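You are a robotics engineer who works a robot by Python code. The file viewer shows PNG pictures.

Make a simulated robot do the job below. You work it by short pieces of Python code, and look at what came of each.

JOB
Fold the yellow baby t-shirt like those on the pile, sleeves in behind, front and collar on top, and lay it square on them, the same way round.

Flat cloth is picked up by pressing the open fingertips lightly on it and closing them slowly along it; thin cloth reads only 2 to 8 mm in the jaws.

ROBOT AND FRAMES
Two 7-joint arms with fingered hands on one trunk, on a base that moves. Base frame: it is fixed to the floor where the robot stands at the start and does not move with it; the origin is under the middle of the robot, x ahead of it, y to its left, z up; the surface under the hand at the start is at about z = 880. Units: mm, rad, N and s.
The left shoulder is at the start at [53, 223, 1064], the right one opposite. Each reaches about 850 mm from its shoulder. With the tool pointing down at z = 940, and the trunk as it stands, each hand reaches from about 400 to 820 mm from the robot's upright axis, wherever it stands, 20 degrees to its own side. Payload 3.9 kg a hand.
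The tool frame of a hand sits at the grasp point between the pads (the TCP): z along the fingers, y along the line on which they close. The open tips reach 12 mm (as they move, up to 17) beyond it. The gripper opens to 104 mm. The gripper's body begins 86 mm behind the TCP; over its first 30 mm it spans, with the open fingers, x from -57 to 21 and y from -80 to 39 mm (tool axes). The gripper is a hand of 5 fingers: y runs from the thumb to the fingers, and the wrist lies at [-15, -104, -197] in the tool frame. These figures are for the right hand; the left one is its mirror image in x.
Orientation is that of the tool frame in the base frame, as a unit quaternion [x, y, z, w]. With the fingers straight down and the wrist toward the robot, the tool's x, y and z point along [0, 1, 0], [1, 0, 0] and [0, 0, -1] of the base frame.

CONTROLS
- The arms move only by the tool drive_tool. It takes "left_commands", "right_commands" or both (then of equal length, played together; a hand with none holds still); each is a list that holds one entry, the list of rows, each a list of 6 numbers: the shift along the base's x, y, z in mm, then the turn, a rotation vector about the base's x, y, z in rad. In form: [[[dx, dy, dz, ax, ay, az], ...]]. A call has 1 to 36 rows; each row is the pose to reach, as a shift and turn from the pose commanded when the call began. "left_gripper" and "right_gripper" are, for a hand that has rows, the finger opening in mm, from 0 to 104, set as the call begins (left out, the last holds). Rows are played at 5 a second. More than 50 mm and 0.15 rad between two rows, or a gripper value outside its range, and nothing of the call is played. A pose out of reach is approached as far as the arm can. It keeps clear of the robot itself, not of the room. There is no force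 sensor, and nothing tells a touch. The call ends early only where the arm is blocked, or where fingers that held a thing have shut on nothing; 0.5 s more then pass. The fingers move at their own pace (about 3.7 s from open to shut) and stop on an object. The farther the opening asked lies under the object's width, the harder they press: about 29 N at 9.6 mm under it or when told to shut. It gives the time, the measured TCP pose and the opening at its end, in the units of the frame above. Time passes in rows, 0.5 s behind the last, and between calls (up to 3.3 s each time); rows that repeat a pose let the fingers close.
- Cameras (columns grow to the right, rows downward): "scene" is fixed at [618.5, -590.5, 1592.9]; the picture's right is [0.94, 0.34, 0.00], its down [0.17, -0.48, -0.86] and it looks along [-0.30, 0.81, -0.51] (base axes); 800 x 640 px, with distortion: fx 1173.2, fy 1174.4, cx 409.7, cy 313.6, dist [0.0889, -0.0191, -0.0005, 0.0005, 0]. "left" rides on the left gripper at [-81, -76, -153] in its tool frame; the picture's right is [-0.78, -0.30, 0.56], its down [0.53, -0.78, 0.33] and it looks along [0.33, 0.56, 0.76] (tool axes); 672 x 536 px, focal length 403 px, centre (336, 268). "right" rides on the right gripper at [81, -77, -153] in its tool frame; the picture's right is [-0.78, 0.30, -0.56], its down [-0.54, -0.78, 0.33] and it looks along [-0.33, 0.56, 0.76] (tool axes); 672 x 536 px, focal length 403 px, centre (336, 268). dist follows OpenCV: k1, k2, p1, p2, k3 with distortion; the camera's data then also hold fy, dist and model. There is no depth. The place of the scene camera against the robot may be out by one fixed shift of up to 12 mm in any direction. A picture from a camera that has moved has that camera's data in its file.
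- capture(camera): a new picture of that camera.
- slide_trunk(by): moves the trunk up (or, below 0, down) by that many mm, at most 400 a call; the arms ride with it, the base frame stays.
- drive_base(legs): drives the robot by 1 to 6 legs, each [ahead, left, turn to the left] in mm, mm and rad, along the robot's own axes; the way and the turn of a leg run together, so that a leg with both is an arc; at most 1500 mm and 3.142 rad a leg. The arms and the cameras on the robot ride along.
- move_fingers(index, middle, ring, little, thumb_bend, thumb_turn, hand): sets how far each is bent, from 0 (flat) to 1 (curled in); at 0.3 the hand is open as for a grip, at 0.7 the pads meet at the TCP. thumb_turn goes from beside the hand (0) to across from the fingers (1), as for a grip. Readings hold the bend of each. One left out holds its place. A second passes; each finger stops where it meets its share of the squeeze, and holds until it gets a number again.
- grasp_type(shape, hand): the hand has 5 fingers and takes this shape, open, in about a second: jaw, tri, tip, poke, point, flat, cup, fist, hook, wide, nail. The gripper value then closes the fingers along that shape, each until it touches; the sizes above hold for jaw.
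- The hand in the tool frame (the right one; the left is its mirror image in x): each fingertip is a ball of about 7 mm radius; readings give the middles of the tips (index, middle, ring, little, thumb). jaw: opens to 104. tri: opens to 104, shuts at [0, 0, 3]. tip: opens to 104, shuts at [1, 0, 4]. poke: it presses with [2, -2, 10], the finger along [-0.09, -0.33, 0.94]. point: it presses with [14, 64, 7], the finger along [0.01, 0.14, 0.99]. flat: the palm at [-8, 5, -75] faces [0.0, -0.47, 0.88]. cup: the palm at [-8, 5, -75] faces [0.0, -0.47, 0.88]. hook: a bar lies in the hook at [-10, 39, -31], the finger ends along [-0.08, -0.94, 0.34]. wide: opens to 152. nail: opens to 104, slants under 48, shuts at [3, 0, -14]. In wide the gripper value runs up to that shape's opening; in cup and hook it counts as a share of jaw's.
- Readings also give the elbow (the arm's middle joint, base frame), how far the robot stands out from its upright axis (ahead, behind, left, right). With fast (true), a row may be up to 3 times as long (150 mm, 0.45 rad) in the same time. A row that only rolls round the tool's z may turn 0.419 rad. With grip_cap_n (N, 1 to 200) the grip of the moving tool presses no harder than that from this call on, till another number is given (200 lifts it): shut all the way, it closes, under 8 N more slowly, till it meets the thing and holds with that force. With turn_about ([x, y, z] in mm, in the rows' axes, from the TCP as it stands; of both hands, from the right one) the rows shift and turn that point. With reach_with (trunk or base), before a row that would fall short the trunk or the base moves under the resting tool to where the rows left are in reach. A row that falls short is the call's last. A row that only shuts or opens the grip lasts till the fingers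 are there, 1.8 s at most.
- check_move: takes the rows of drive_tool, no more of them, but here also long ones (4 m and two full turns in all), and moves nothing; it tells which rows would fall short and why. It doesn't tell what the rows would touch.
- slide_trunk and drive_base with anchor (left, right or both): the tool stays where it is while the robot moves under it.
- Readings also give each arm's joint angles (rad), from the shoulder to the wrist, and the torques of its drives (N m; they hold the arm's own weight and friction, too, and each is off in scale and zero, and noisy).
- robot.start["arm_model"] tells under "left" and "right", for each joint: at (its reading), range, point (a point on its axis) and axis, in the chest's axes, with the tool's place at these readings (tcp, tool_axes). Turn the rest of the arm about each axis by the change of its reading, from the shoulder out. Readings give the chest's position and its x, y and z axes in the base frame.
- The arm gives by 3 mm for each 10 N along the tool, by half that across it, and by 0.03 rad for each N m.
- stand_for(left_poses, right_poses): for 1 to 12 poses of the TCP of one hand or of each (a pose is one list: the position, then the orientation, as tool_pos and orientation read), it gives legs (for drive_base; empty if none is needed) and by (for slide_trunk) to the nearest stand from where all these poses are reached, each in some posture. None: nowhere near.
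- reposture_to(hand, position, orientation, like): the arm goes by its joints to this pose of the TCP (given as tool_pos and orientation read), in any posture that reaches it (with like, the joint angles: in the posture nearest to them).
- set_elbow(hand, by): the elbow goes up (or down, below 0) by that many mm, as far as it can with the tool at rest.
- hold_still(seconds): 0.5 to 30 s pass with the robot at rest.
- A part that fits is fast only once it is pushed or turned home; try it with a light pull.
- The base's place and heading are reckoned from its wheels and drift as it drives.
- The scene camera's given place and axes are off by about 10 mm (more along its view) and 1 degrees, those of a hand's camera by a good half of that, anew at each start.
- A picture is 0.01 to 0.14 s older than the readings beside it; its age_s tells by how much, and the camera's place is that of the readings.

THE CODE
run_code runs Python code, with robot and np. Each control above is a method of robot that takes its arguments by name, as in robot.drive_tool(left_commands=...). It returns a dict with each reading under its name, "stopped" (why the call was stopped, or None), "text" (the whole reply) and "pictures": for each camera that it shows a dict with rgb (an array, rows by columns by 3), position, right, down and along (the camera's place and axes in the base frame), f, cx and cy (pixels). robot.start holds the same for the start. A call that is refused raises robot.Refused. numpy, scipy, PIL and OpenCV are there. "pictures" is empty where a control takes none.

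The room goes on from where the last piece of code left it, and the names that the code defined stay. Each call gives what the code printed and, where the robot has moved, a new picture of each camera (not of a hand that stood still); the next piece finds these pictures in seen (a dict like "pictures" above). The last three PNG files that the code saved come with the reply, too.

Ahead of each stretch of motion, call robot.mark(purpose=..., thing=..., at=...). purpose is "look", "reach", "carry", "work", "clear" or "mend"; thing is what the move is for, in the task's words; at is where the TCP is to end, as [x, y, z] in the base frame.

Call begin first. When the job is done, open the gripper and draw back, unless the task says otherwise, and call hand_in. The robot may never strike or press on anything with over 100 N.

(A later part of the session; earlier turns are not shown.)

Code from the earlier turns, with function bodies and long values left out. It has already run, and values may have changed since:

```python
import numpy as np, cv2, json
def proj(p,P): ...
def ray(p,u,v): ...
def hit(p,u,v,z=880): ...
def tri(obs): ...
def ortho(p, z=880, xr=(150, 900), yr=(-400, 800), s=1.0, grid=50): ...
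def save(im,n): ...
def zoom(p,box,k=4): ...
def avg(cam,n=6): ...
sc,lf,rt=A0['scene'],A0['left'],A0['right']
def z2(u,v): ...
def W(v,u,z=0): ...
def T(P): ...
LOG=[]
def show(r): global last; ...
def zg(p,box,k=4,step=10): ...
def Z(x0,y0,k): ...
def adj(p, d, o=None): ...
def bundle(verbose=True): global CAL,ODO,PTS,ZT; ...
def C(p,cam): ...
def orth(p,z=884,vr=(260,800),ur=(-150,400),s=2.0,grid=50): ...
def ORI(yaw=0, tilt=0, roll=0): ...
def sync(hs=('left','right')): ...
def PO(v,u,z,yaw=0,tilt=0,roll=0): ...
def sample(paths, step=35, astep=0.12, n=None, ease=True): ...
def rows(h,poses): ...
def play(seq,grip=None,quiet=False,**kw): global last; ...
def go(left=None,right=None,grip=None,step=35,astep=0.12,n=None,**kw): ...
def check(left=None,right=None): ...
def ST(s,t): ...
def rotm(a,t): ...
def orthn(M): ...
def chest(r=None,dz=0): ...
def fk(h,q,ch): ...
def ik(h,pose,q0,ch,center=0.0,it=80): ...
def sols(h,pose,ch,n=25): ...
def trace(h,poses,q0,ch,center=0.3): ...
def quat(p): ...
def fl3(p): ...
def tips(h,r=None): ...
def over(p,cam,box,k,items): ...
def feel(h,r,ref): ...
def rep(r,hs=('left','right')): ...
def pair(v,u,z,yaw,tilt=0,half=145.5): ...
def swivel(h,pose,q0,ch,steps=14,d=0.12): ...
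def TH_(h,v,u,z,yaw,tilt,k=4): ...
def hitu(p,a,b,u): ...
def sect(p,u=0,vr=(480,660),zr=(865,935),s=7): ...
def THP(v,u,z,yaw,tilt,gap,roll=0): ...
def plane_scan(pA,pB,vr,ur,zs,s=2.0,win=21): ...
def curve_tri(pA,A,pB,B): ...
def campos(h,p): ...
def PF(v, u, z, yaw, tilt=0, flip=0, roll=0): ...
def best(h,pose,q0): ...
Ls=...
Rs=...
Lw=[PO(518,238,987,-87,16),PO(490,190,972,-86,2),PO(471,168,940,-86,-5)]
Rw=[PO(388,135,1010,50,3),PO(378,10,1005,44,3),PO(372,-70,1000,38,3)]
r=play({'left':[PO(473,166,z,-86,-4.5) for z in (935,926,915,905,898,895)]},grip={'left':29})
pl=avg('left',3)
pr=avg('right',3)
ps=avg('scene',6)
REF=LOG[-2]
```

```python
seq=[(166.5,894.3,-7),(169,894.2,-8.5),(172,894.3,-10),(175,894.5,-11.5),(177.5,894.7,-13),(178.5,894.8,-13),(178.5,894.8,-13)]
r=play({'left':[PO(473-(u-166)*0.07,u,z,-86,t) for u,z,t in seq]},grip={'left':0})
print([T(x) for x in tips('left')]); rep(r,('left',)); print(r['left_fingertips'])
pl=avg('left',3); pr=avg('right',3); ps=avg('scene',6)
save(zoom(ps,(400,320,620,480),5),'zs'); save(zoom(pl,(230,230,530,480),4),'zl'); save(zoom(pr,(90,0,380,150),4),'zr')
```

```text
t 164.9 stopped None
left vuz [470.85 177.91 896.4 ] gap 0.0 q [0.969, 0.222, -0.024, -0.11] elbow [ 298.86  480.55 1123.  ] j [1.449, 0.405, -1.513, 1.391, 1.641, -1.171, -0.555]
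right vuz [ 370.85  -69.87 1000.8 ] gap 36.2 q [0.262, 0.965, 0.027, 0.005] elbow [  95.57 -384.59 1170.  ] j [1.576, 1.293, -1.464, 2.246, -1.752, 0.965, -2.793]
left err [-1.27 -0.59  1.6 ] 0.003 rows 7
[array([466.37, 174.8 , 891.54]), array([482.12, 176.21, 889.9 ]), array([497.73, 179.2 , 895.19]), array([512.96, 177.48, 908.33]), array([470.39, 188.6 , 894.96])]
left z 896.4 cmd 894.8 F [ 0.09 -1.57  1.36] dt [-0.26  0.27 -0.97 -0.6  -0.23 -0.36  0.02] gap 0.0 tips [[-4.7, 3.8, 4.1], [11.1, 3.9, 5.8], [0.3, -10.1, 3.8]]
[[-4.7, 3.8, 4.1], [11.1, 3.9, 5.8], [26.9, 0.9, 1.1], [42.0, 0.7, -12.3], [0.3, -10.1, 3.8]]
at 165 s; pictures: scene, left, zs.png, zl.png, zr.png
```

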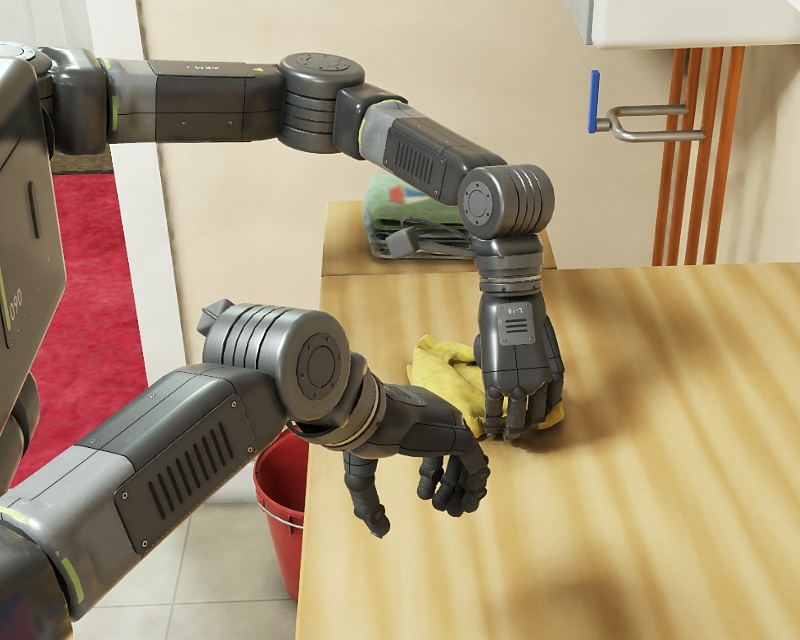

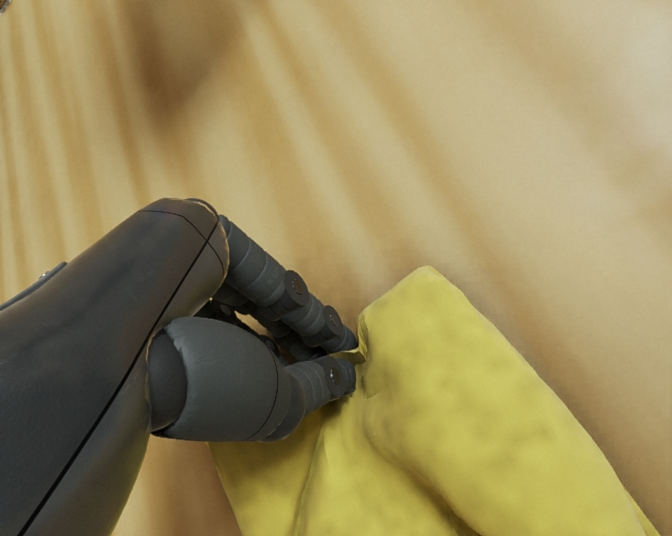

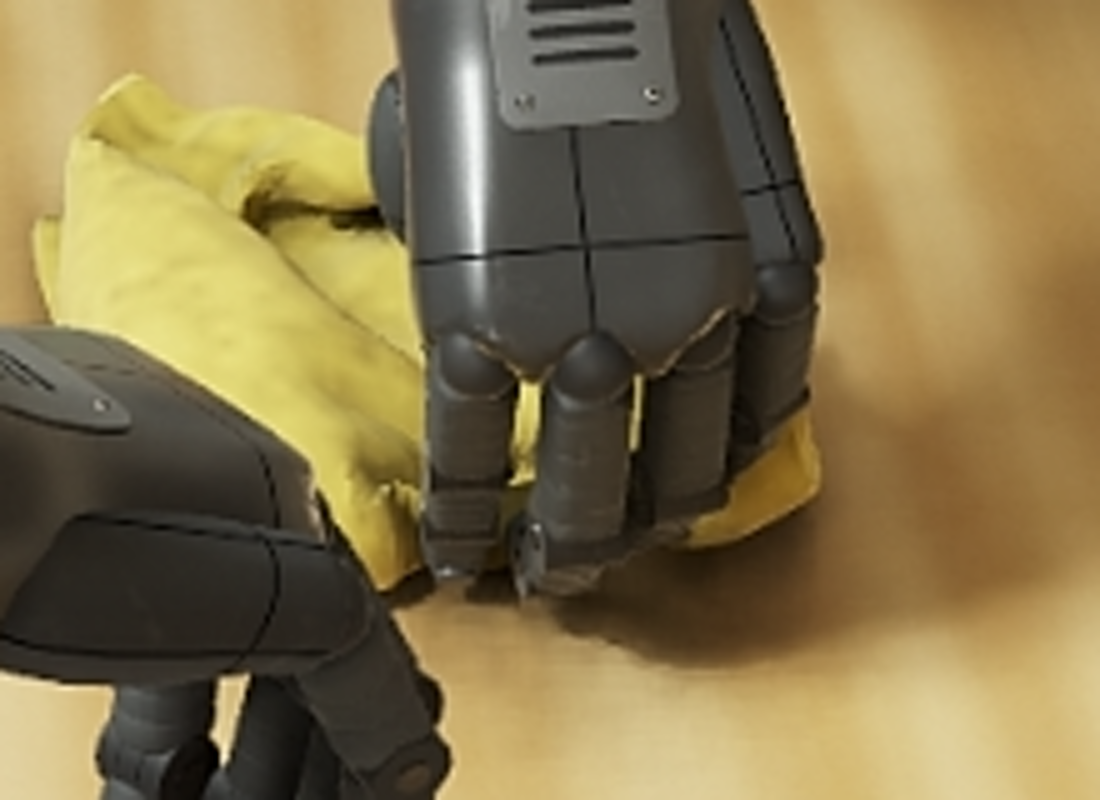

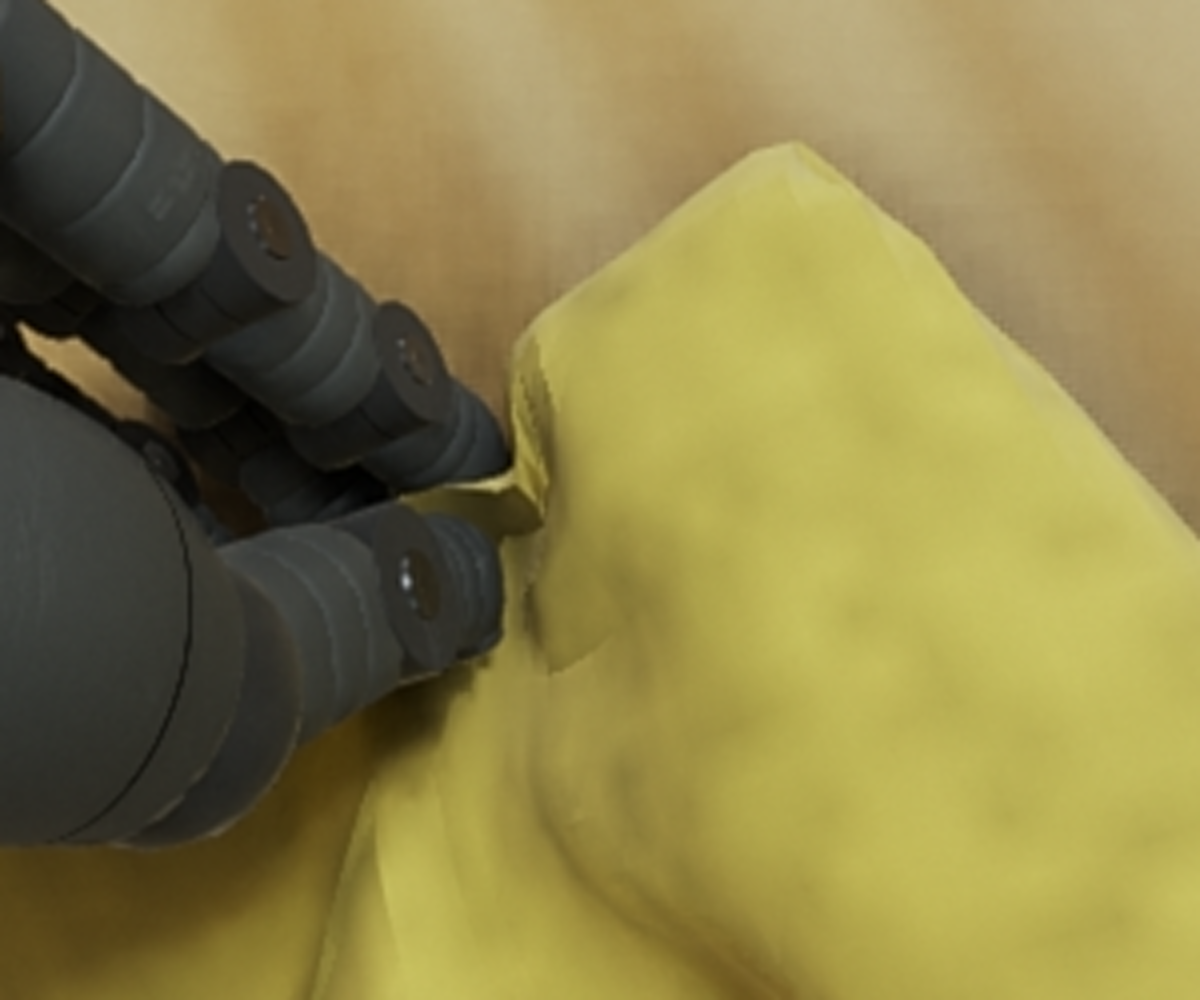

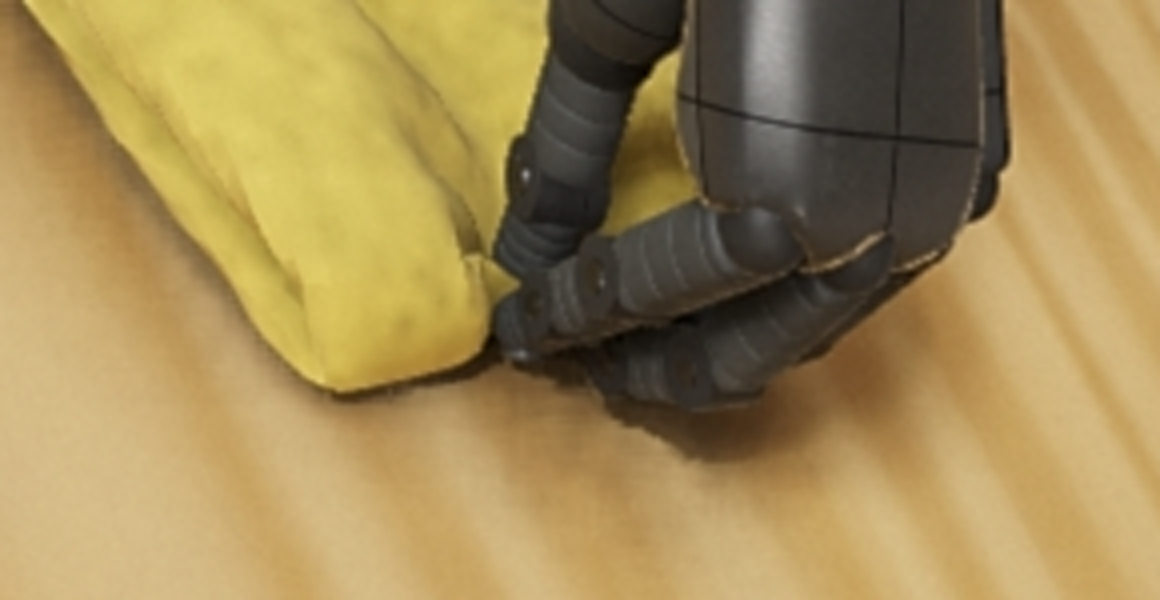

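```python
robot.mark(purpose='carry',thing="the folded yellow t-shirt, onto the pile",at=fl3(W(360,630,965)))
Lw=[PO(472,184,915,-86,-11),PO(471,215,965,-86,-6),PO(469,268,1025,-86,-1),PO(467,320,1075,-83,3),PO(466,350,1110,-76,5)]
r=go(left=Lw,step=26,astep=0.1)
print(r['left_fingertips'])
pl=avg('left',3); pr=avg('right',3); ps=avg('scene',6)
save(zoom(ps,(360,110,620,390),4),'zs')
```

```text
t 168.2 stopped None
left vuz [ 464.71  350.19 1110.8 ] gap 0.0 q [0.951, 0.306, 0.012, 0.044] elbow [ 208.    620.03 1186.  ] j [1.651, 0.922, -1.232, 1.525, 2.044, -1.363, -0.667]
right vuz [ 370.96  -69.05 1000.8 ] gap 36.2 q [0.263, 0.964, 0.026, 0.005] elbow [  96.5  -384.96 1169.  ] j [1.58, 1.293, -1.461, 2.246, -1.749, 0.969, -2.794]
left err [-1.29  0.19  0.8 ] 0.006 rows 12
[[-5.6, 3.7, 5.3], [12.0, 4.0, 5.5], [27.2, 0.2, 0.6], [42.0, 0.7, -12.3], [0.4, -7.8, 4.3]]
at 174 s; pictures: scene, left, zs.png
```

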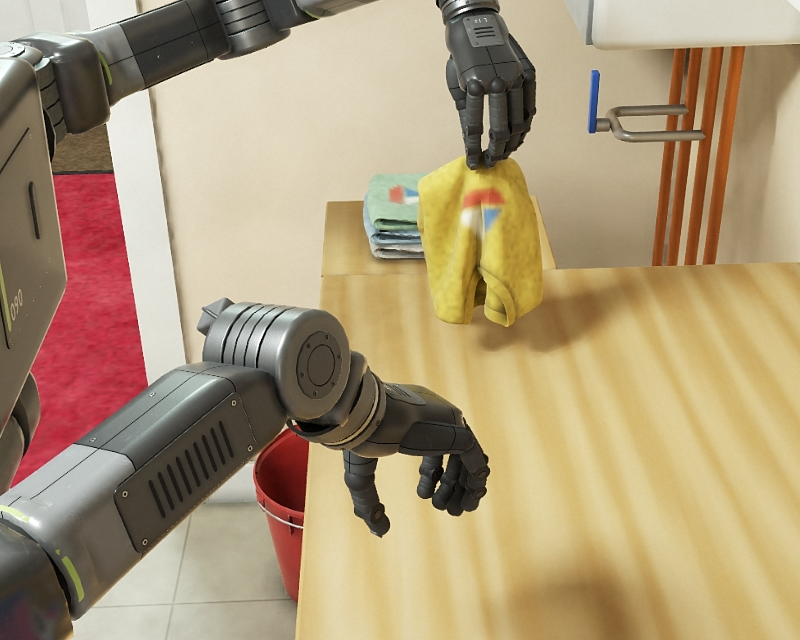

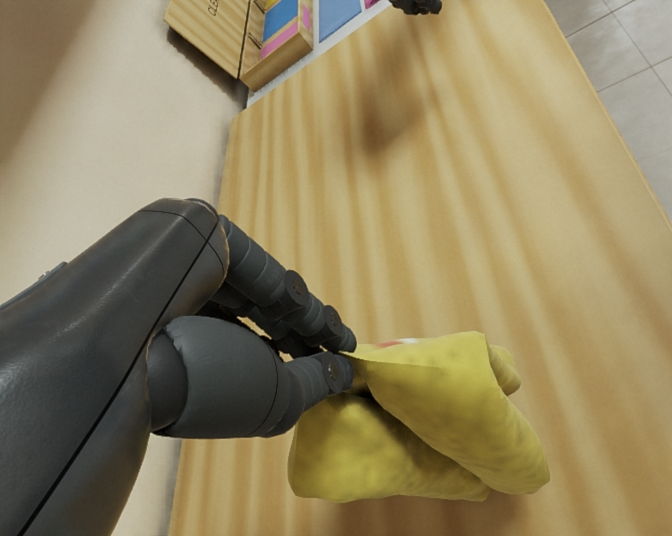

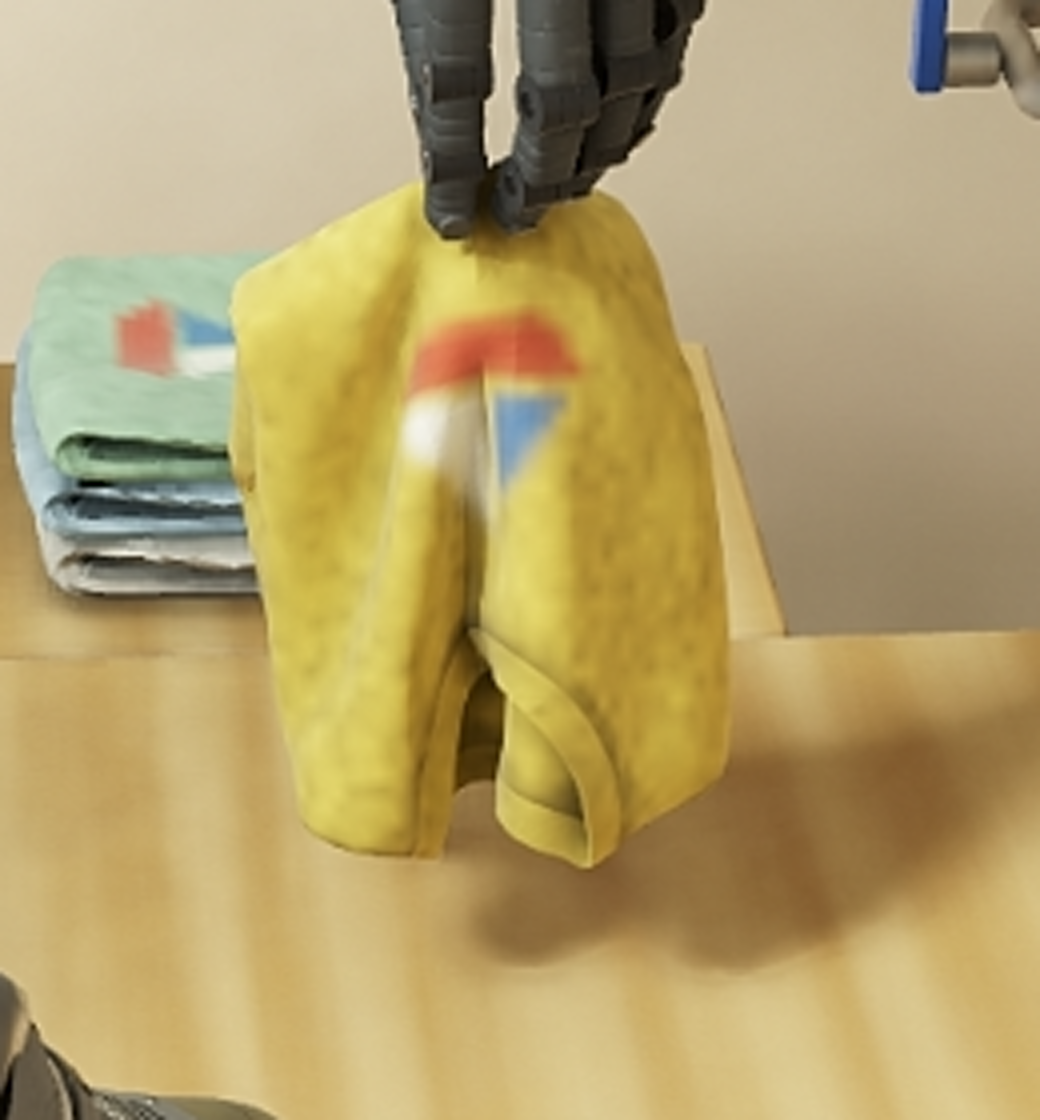

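```python
S=C(ps,'scene');L=C(pl,'left');zs=Z(360,110,4)
for nm,p in [('collar tip far',(590,866)),('collar tip near',(435,857)),('shoulder far',(726,775)),('shoulder near',(300,825)),('fold near',(238,285)),('fold far',(620,200))]:
    print(nm,[hitu(S,*zs(*p),u).round() for u in (320,350,380)])
print(T(tri([(S,*zs(238,285)),(L,485,335)])[0]))
ch=chest(); qL=np.array(last['left_joint angles'])
Lw=[PO(540,345,1112,-45,10),PO(640,340,1100,-8,15),PO(655,340,1085,-2,17),PO(615,340,1052,-2,22),PO(540,340,985,-2,30),PO(480,340,935,-2,36),PO(450,340,914,-2,38)]
trace('left',Lw,qL,ch,center=0.1); check(left=Lw)
```

```text
collar tip far [array([497., 320., 923.]), array([501., 350., 904.]), array([505., 380., 886.])]
collar tip near [array([455., 320., 927.]), array([457., 350., 909.]), array([460., 380., 891.])]
shoulder far [array([534., 320., 950.]), array([538., 350., 932.]), array([543., 380., 915.])]
shoulder near [array([418., 320., 939.]), array([419., 350., 921.]), array([421., 380., 903.])]
fold near [array([ 403.,  320., 1099.]), array([ 404.,  350., 1086.]), array([ 405.,  380., 1072.])]
fold far [array([ 499.,  320., 1119.]), array([ 503.,  350., 1106.]), array([ 507.,  380., 1093.])]
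[ 401.81  350.26 1085.23]
   left [ 540.  345. 1112.] [ 1.67  0.9  -1.29  1.54  1.71 -1.08 -0.14] err 0.0 elbow [ 215.  612. 1191.] m 0.92
   left [ 640.  340. 1100.] [ 1.71  0.69 -1.43  1.41  1.07 -1.04  0.7 ] err 0.0 elbow [ 260.  561. 1200.] m 0.97
   left [ 655.  340. 1085.] [ 1.67  0.65 -1.43  1.39  0.92 -1.06  0.84] err 0.0 elbow [ 268.  550. 1189.] m 0.95
   left [ 615.  340. 1052.] [ 1.56  0.78 -1.42  1.68  0.7  -1.05  1.06] err 0.0 elbow [ 243.  584. 1162.] m 0.84
   left [540. 340. 985.] [ 1.31  0.94 -1.43  2.04  0.24 -1.1   1.37] err 0.0 elbow [ 196.  622. 1112.] m 0.47
   left [480. 340. 935.] [ 1.04  1.01 -1.43  2.22 -0.17 -1.16  1.55] err 0.0 elbow [ 157.  636. 1071.] m 0.3
   left [450. 340. 914.] [ 0.88  1.03 -1.4   2.27 -0.34 -1.2   1.59] err 0.0 elbow [ 136.  640. 1051.] m 0.24
every row is in reach
left fingertips at the last pose, as now bent (base frame): [[299.0, 478.0, 913.0], [293.0, 495.0, 912.0], [283.0, 507.0, 914.0], [271.0, 520.0, 925.0], [288.0, 481.0, 906.0]]
at 178 s; pictures: scene
```

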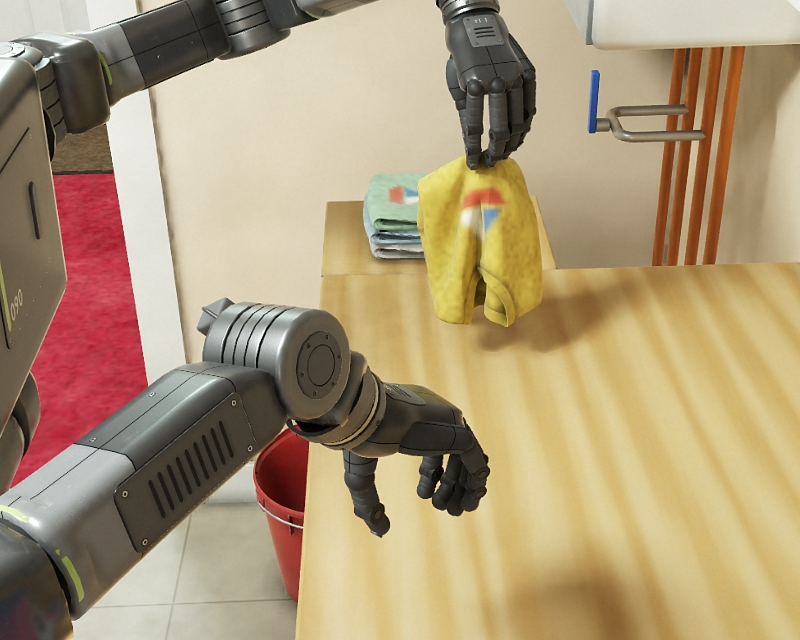

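```python
robot.mark(purpose='mend',thing="the folded yellow t-shirt: lay it chest up on the table to smooth the pleat",at=fl3(W(455,345,914)))
r=go(left=[PO(540,348,1110,-45,10),PO(650,345,1095,-2,17)],step=26,astep=0.1)
print(r['left_fingertips'])
pl=avg('left',3); pr=avg('right',2); ps=avg('scene',6)
save(zoom(ps,(540,110,800,390),4),'zs')
```

```text
t 181.6 stopped None
left vuz [ 649.31  344.54 1096.1 ] gap 0.0 q [0.569, 0.809, 0.122, 0.085] elbow [ 261.77  557.74 1199.  ] j [1.709, 0.67, -1.466, 1.421, 0.949, -1.056, 0.857]
right vuz [ 370.9   -69.46 1000.8 ] gap 36.2 q [0.262, 0.965, 0.027, 0.005] elbow [  95.57 -384.59 1169.  ] j [1.58, 1.293, -1.461, 2.248, -1.749, 0.969, -2.793]
left err [-0.69 -0.46  1.1 ] 0.002 rows 15
[[-7.3, 4.4, 4.7], [12.0, 4.0, 5.5], [27.2, 0.2, 0.6], [42.0, 0.7, -12.3], [1.1, -5.5, 3.3]]
at 186 s; pictures: scene, left, zs.png
```

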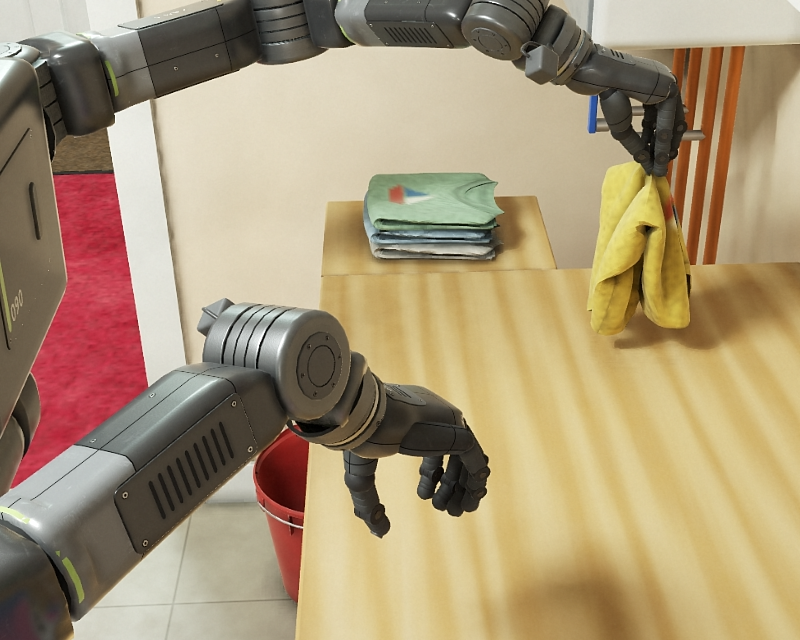

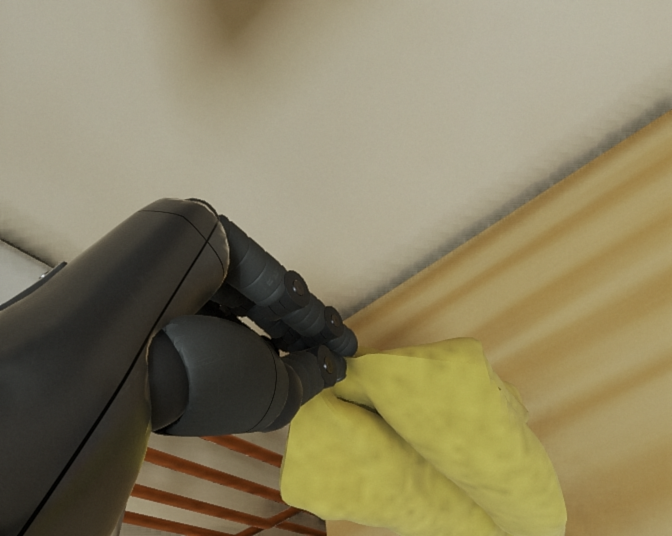

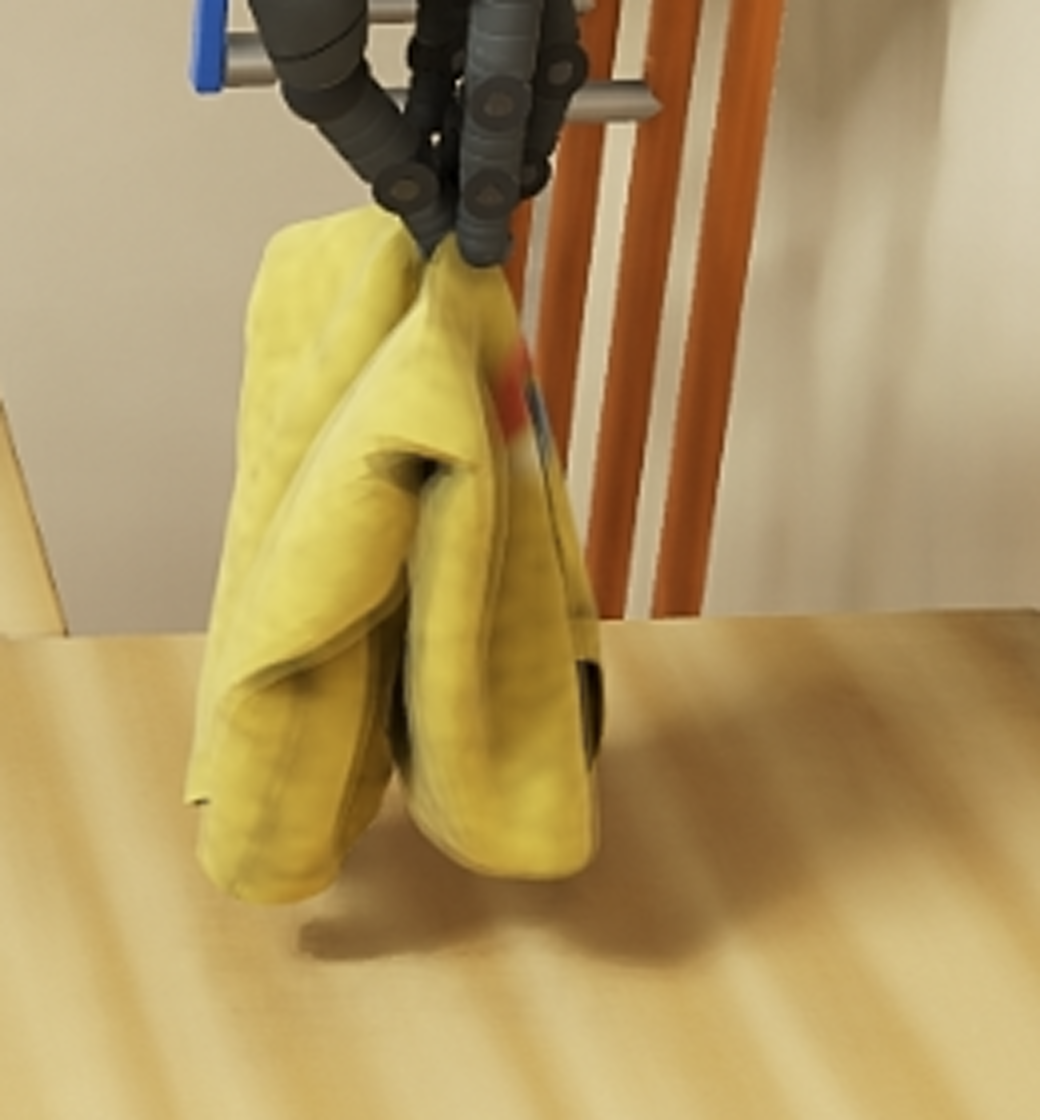

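```python
S=C(ps,'scene');L=C(pl,'left');zs=Z(540,110,4)
for nm,p in [('hem foot',(270,903)),('hem left',(190,800)),('chest foot',(540,880)),('chest right',(598,850)),('fold corner near',(400,450))]:
    print(nm,[hitu(S,*zs(*p),u).round() for u in (290,315,340,365)])
for nm,p in [('shadow hem',(305,945)),('shadow chest',(660,965))]: print(nm,T(hit(S,*zs(*p),881)))
save(zoom(pl,(260,300,600,536),3),'zl')
```

```text
hem foot [array([601., 290., 925.]), array([607., 315., 909.]), array([613., 340., 894.]), array([619., 365., 878.])]
hem left [array([578., 290., 958.]), array([583., 315., 943.]), array([588., 340., 928.]), array([594., 365., 913.])]
chest foot [array([674., 290., 929.]), array([681., 315., 913.]), array([689., 340., 898.]), array([696., 365., 882.])]
chest right [array([688., 290., 938.]), array([696., 315., 922.]), array([704., 340., 907.]), array([712., 365., 892.])]
fold corner near [array([ 625.,  290., 1059.]), array([ 631.,  315., 1046.]), array([ 638.,  340., 1034.]), array([ 644.,  365., 1021.])]
shadow hem [623.25 337.01 881.  ]
shadow chest [718.88 320.1  881.  ]
at 186 s; pictures: zl.png
```

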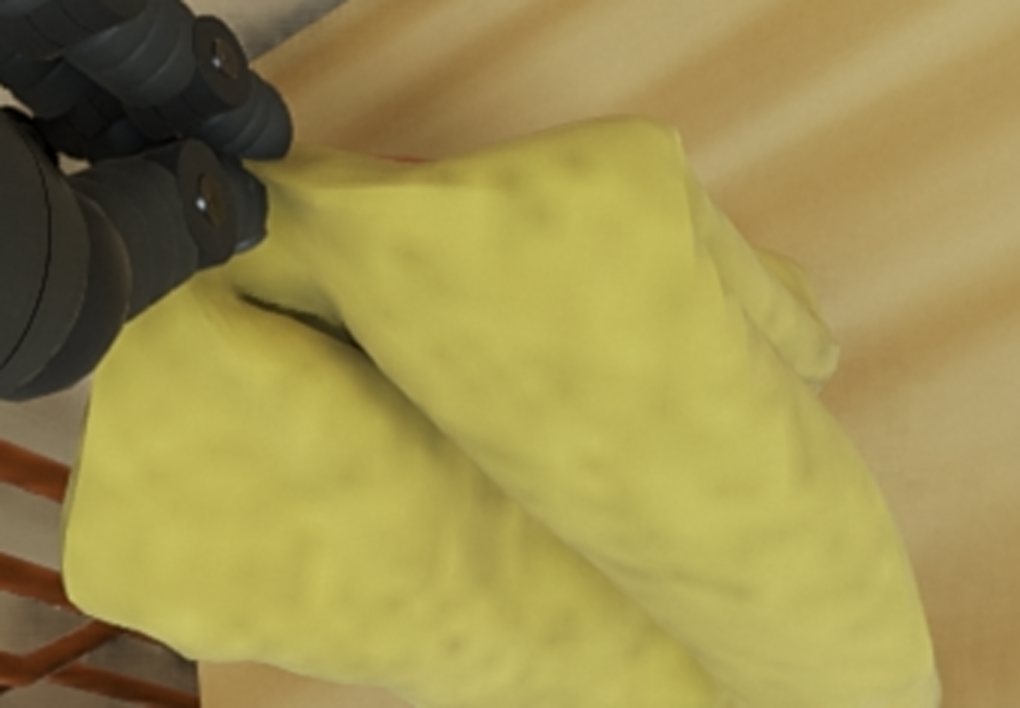

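```python
seq=[(660,1089,18),(678,1079,19),(684,1067,20),(655,1057,22),(618,1050,24),(588,1042,26),(570,1032,27)]
r=play({'left':[PO(v,345,z,-2,t) for v,z,t in seq]})
print(r['left_fingertips'])
pl=avg('left',2); ps=avg('scene',4)
save(zoom(ps,(500,150,760,390),4),'zs')
```

```text
t 190.2 stopped None
left vuz [ 568.31  344.91 1032.5 ] gap 0.0 q [0.561, 0.794, 0.191, 0.134] elbow [ 211.53  615.4  1155.  ] j [1.525, 0.906, -1.504, 1.927, 0.485, -1.065, 1.274]
right vuz [ 370.64  -69.57 1000.7 ] gap 36.2 q [0.262, 0.965, 0.027, 0.005] elbow [  95.57 -384.59 1170.  ] j [1.576, 1.295, -1.464, 2.246, -1.751, 0.965, -2.794]
left err [-1.69 -0.09  0.5 ] 0.003 rows 7
[[-7.2, 2.3, 3.7], [12.3, 7.5, 7.0], [27.2, 0.2, 0.6], [42.0, 0.7, -12.3], [3.9, -0.6, 0.7]]
at 192 s; pictures: scene, left, zs.png
```

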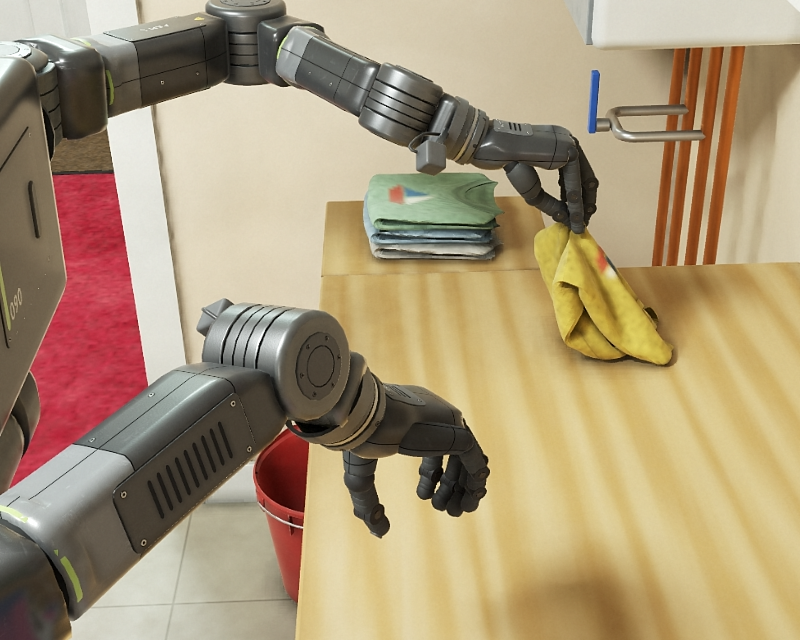

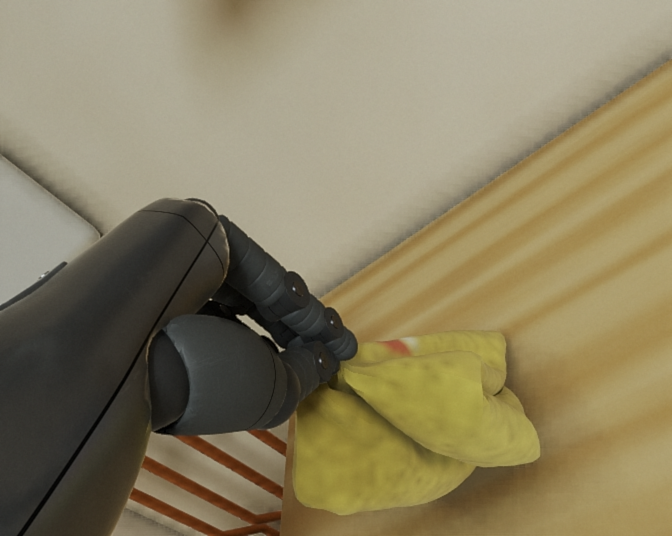

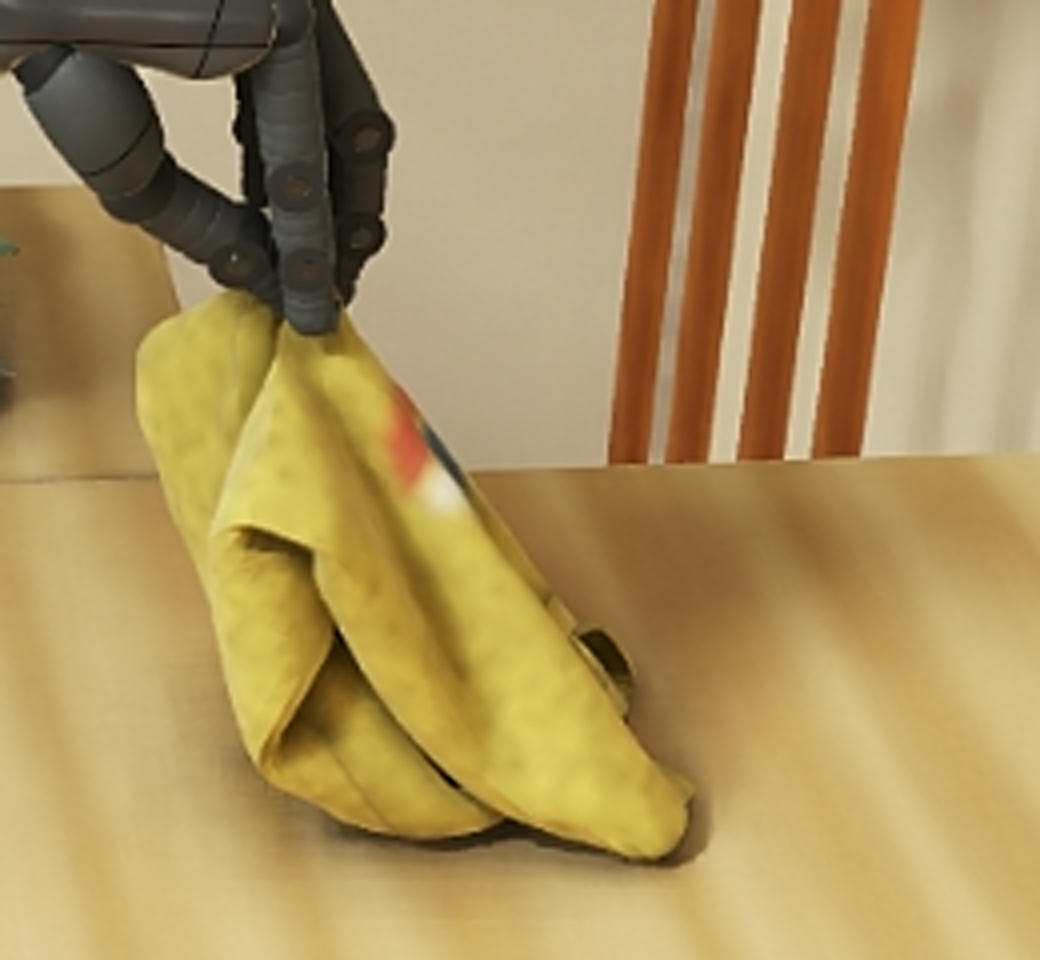

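```python
seq=[(558,1024,28),(535,1006,30),(512,986,31),(490,966,33),(469,946,34),(451,929,35),(440,919,36)]
r=play({'left':[PO(v,345,z,-2,t) for v,z,t in seq]})
print(r['left_fingertips'])
pl=avg('left',2); ps=avg('scene',4)
save(zoom(ps,(400,220,660,400),4),'zs')
```

```text
t 194.3 stopped None
left vuz [439.51 345.26 919.2 ] gap 0.0 q [0.547, 0.777, 0.253, 0.178] elbow [ 146.85  647.59 1084.  ] j [1.094, 1.066, -1.628, 2.309, -0.291, -1.237, 1.682]
right vuz [ 370.01  -69.54 1001.  ] gap 36.2 q [0.262, 0.965, 0.027, 0.005] elbow [  95.57 -384.59 1170.  ] j [1.576, 1.295, -1.464, 2.246, -1.751, 0.965, -2.794]
left err [-0.49  0.26  0.2 ] 0.001 rows 7
[[-7.2, 2.3, 3.7], [12.4, 8.0, 8.6], [27.2, 0.2, 0.6], [42.0, 0.7, -12.3], [3.0, 0.7, 1.0]]
at 194 s; pictures: scene, left, zs.png
```

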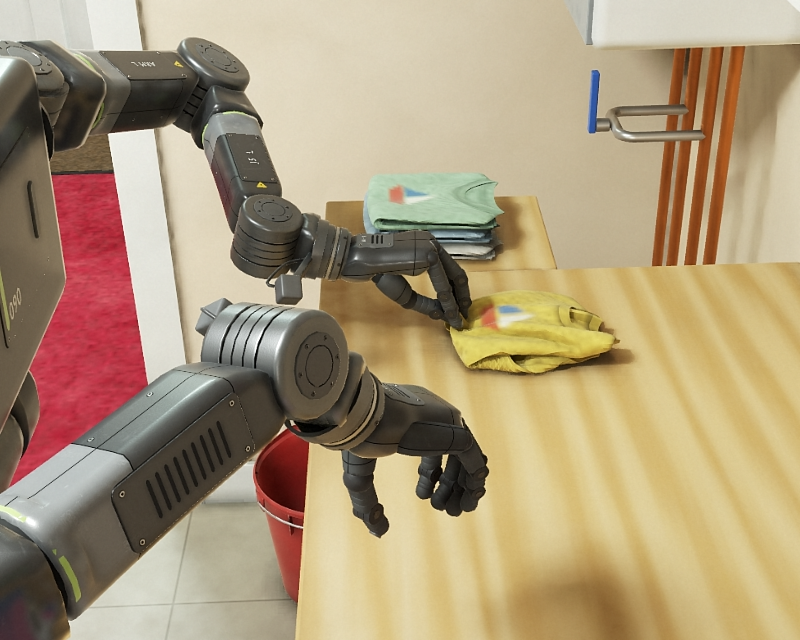

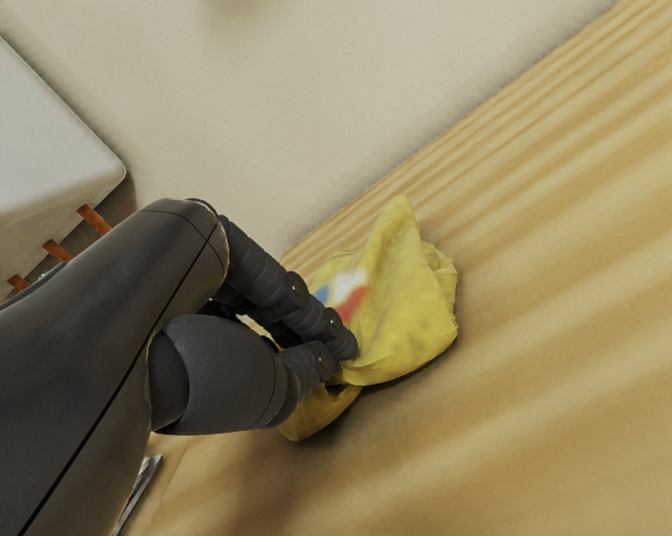

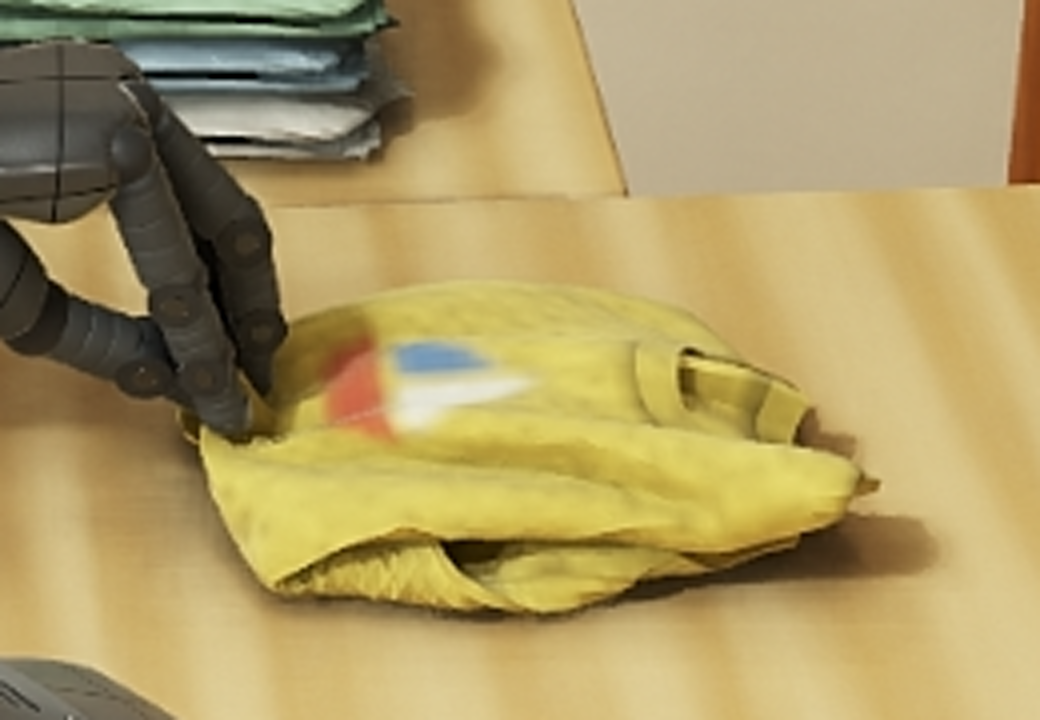

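```python
robot.mark(purpose='clear',thing="the folded yellow t-shirt",at=fl3(W(455,400,1010)))
seq=[(440,345,919,36),(439,345,919,36),(436,345,920,36),(430,345,923,35),(421,345,932,33),(418,350,952,28),(425,365,978,22),(442,385,1000,16),(455,400,1010,12)]
r=play({'left':[PO(v,u,z,-2,t) for v,u,z,t in seq]},grip={'left':56})
pl=avg('left',4); ps=avg('scene',8)
save(zoom(ps,(420,260,660,400),5),'zs')
save(orth(C(pl,'left'),905,(390,680),(220,470),4),'ol')
```

```text
t 197.4 stopped None
left vuz [ 454.02  399.86 1010.4 ] gap 55.1 q [0.572, 0.813, 0.087, 0.06] elbow [ 136.23  666.89 1165.  ] j [1.562, 1.189, -1.482, 2.204, 0.824, -1.175, 1.131]
right vuz [ 370.08  -69.35 1001.1 ] gap 36.2 q [0.262, 0.965, 0.027, 0.005] elbow [  95.57 -384.59 1169.  ] j [1.58, 1.295, -1.461, 2.246, -1.747, 0.969, -2.796]
left err [-0.98 -0.14  0.4 ] 0.003 rows 9
at 197 s; pictures: scene, left, zs.png, ol.png
```

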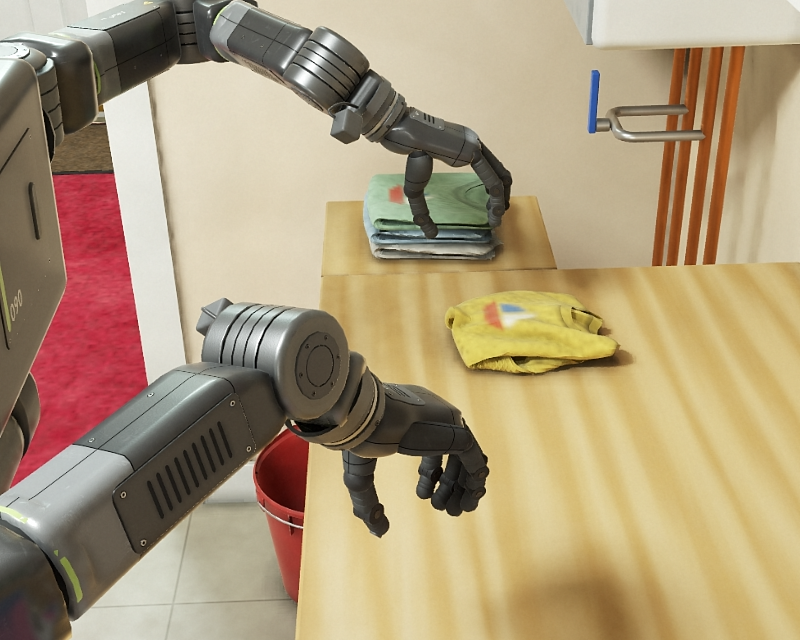

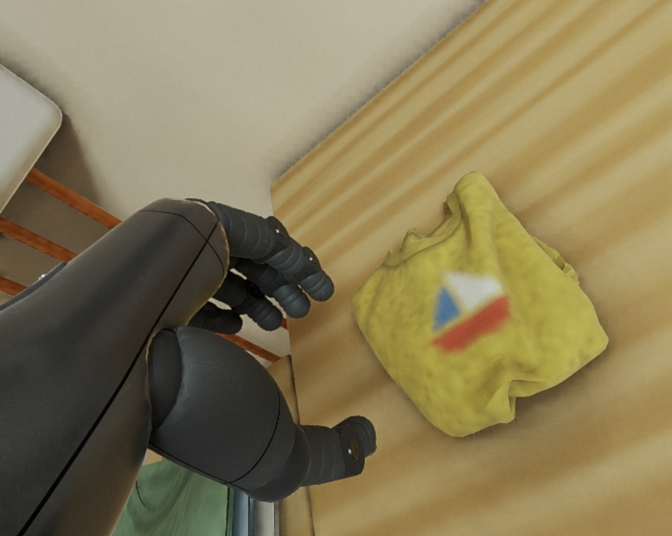

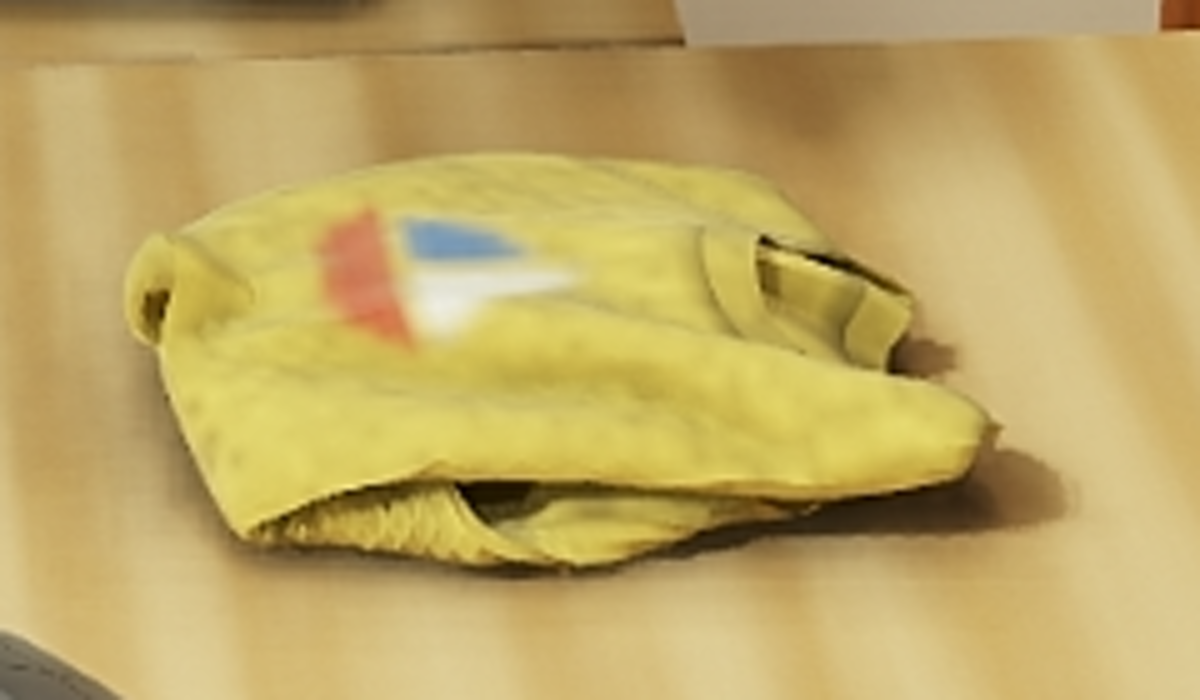

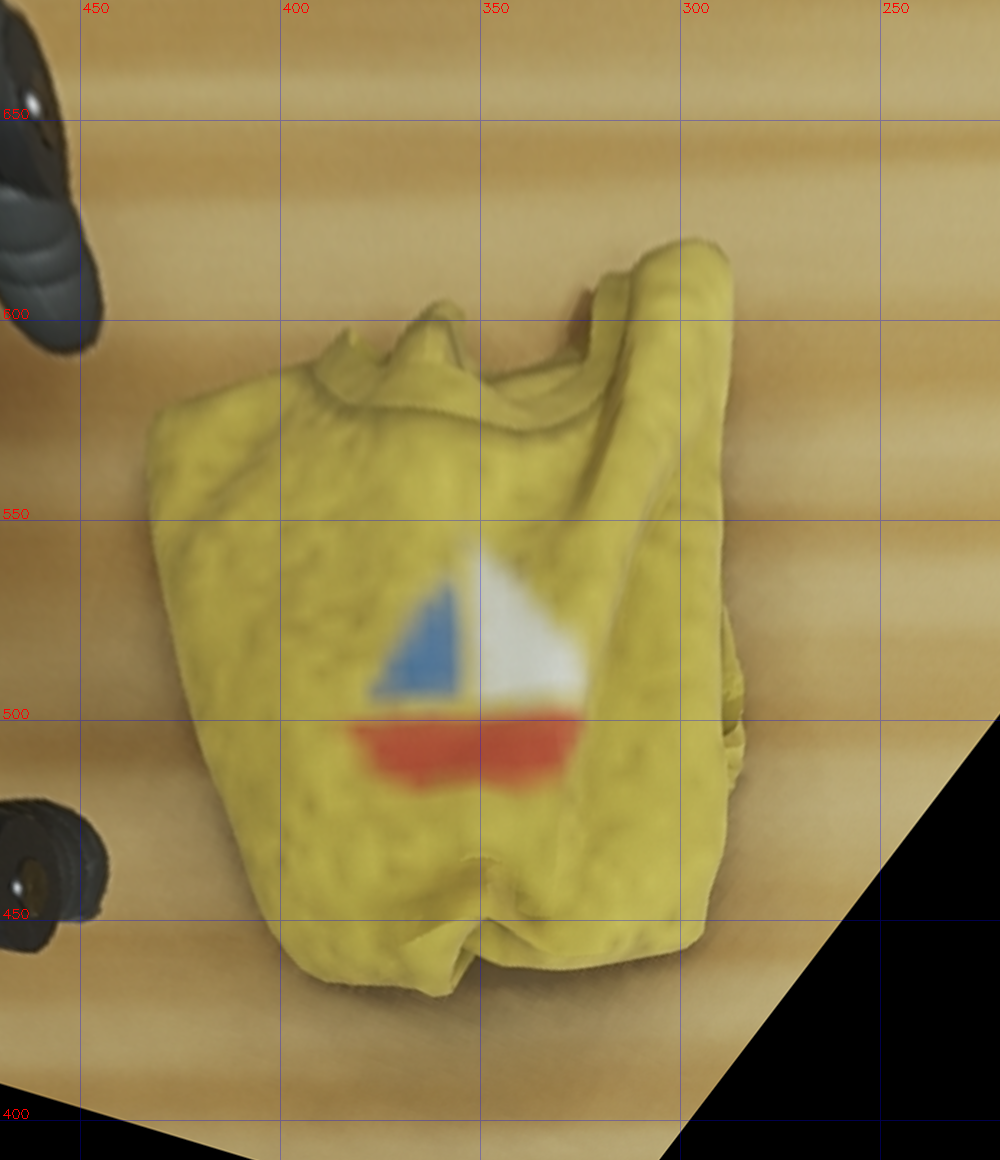

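```python
S=C(ps,'scene');L=C(pl,'left')
print('wall foot',T(hit(S,230,502,0)),T(hit(S,165,503,0)))
save(zoom(ps,(540,0,800,280),4),'zs'); save(zoom(pl,(0,40,320,400),3),'zl'); save(lf['rgb'],'lf')
print({k:v for k,v in last.items() if 'stand' in k or 'base' in k or 'trunk' in k})
print(last['text'][-1500:])
```

```text
wall foot [  35.43 1165.14    0.  ] [-100.26 1171.41    0.  ]
{'trunk travel left (down, up)': [-287.0, 104.0], 'stands out': [540.0, 380.0, 590.0, 600.0]}
time_s: 197.4
left_tool_pos: [274.0, 539.4, 1010.4]
left_orientation: [0.572, 0.813, 0.087, 0.06]
left_finger_gap: 55.1
left_shape: jaw
left_bend: [0.48, 0.48, 0.49, 0.48, 0.5, 1.0]
left_fingertips: [[-5.7, 35.0, 2.5], [11.0, 34.8, 4.3], [26.8, 35.2, 1.1], [42.9, 37.6, -11.4], [-0.6, -36.1, 3.2]]
left_joint angles: [1.562, 1.189, -1.482, 2.204, 0.824, -1.175, 1.131]
left_joint torques: [11.09, -0.2, 6.42, 0.7, -0.85, 0.36, -0.05]
left_elbow: [-120.0, 670.0, 1165.0]
right_tool_pos: [369.5, 72.4, 1001.1]
right_orientation: [0.262, 0.965, 0.027, 0.005]
right_finger_gap: 36.2
right_shape: jaw
right_bend: [0.56, 0.56, 0.56, 0.56, 0.56, 1.0]
right_fingertips: [[6.5, 25.0, 4.1], [-11.2, 25.9, 4.4], [-28.0, 25.9, 0.7], [-42.0, 26.6, -12.8], [0.2, -26.8, 2.7]]
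right_joint angles: [1.58, 1.295, -1.461, 2.246, -1.747, 0.969, -2.796]
right_joint torques: [9.16, 0.39, 6.47, -0.34, -0.23, -0.78, 0.01]
right_elbow: [231.0, -322.0, 1169.0]
left joints allow a turn about the tool's z of: [3.84, -1.92]
trunk travel left (down, up): [-287.0, 104.0]
robot x, y, heading: [-83.6, 126.9, 0.372]
stands out: [540.0, 380.0, 590.0, 600.0]
chest position: [-99.8, 120.7, 1174.6]
chest axes: [[0.9312, 0.3622, -0.0417], [-0.3625, 0.932, 0.0001], [0.0389, 0.015, 0.9991]]
at 197 s; pictures: zs.png, zl.png, lf.png
```

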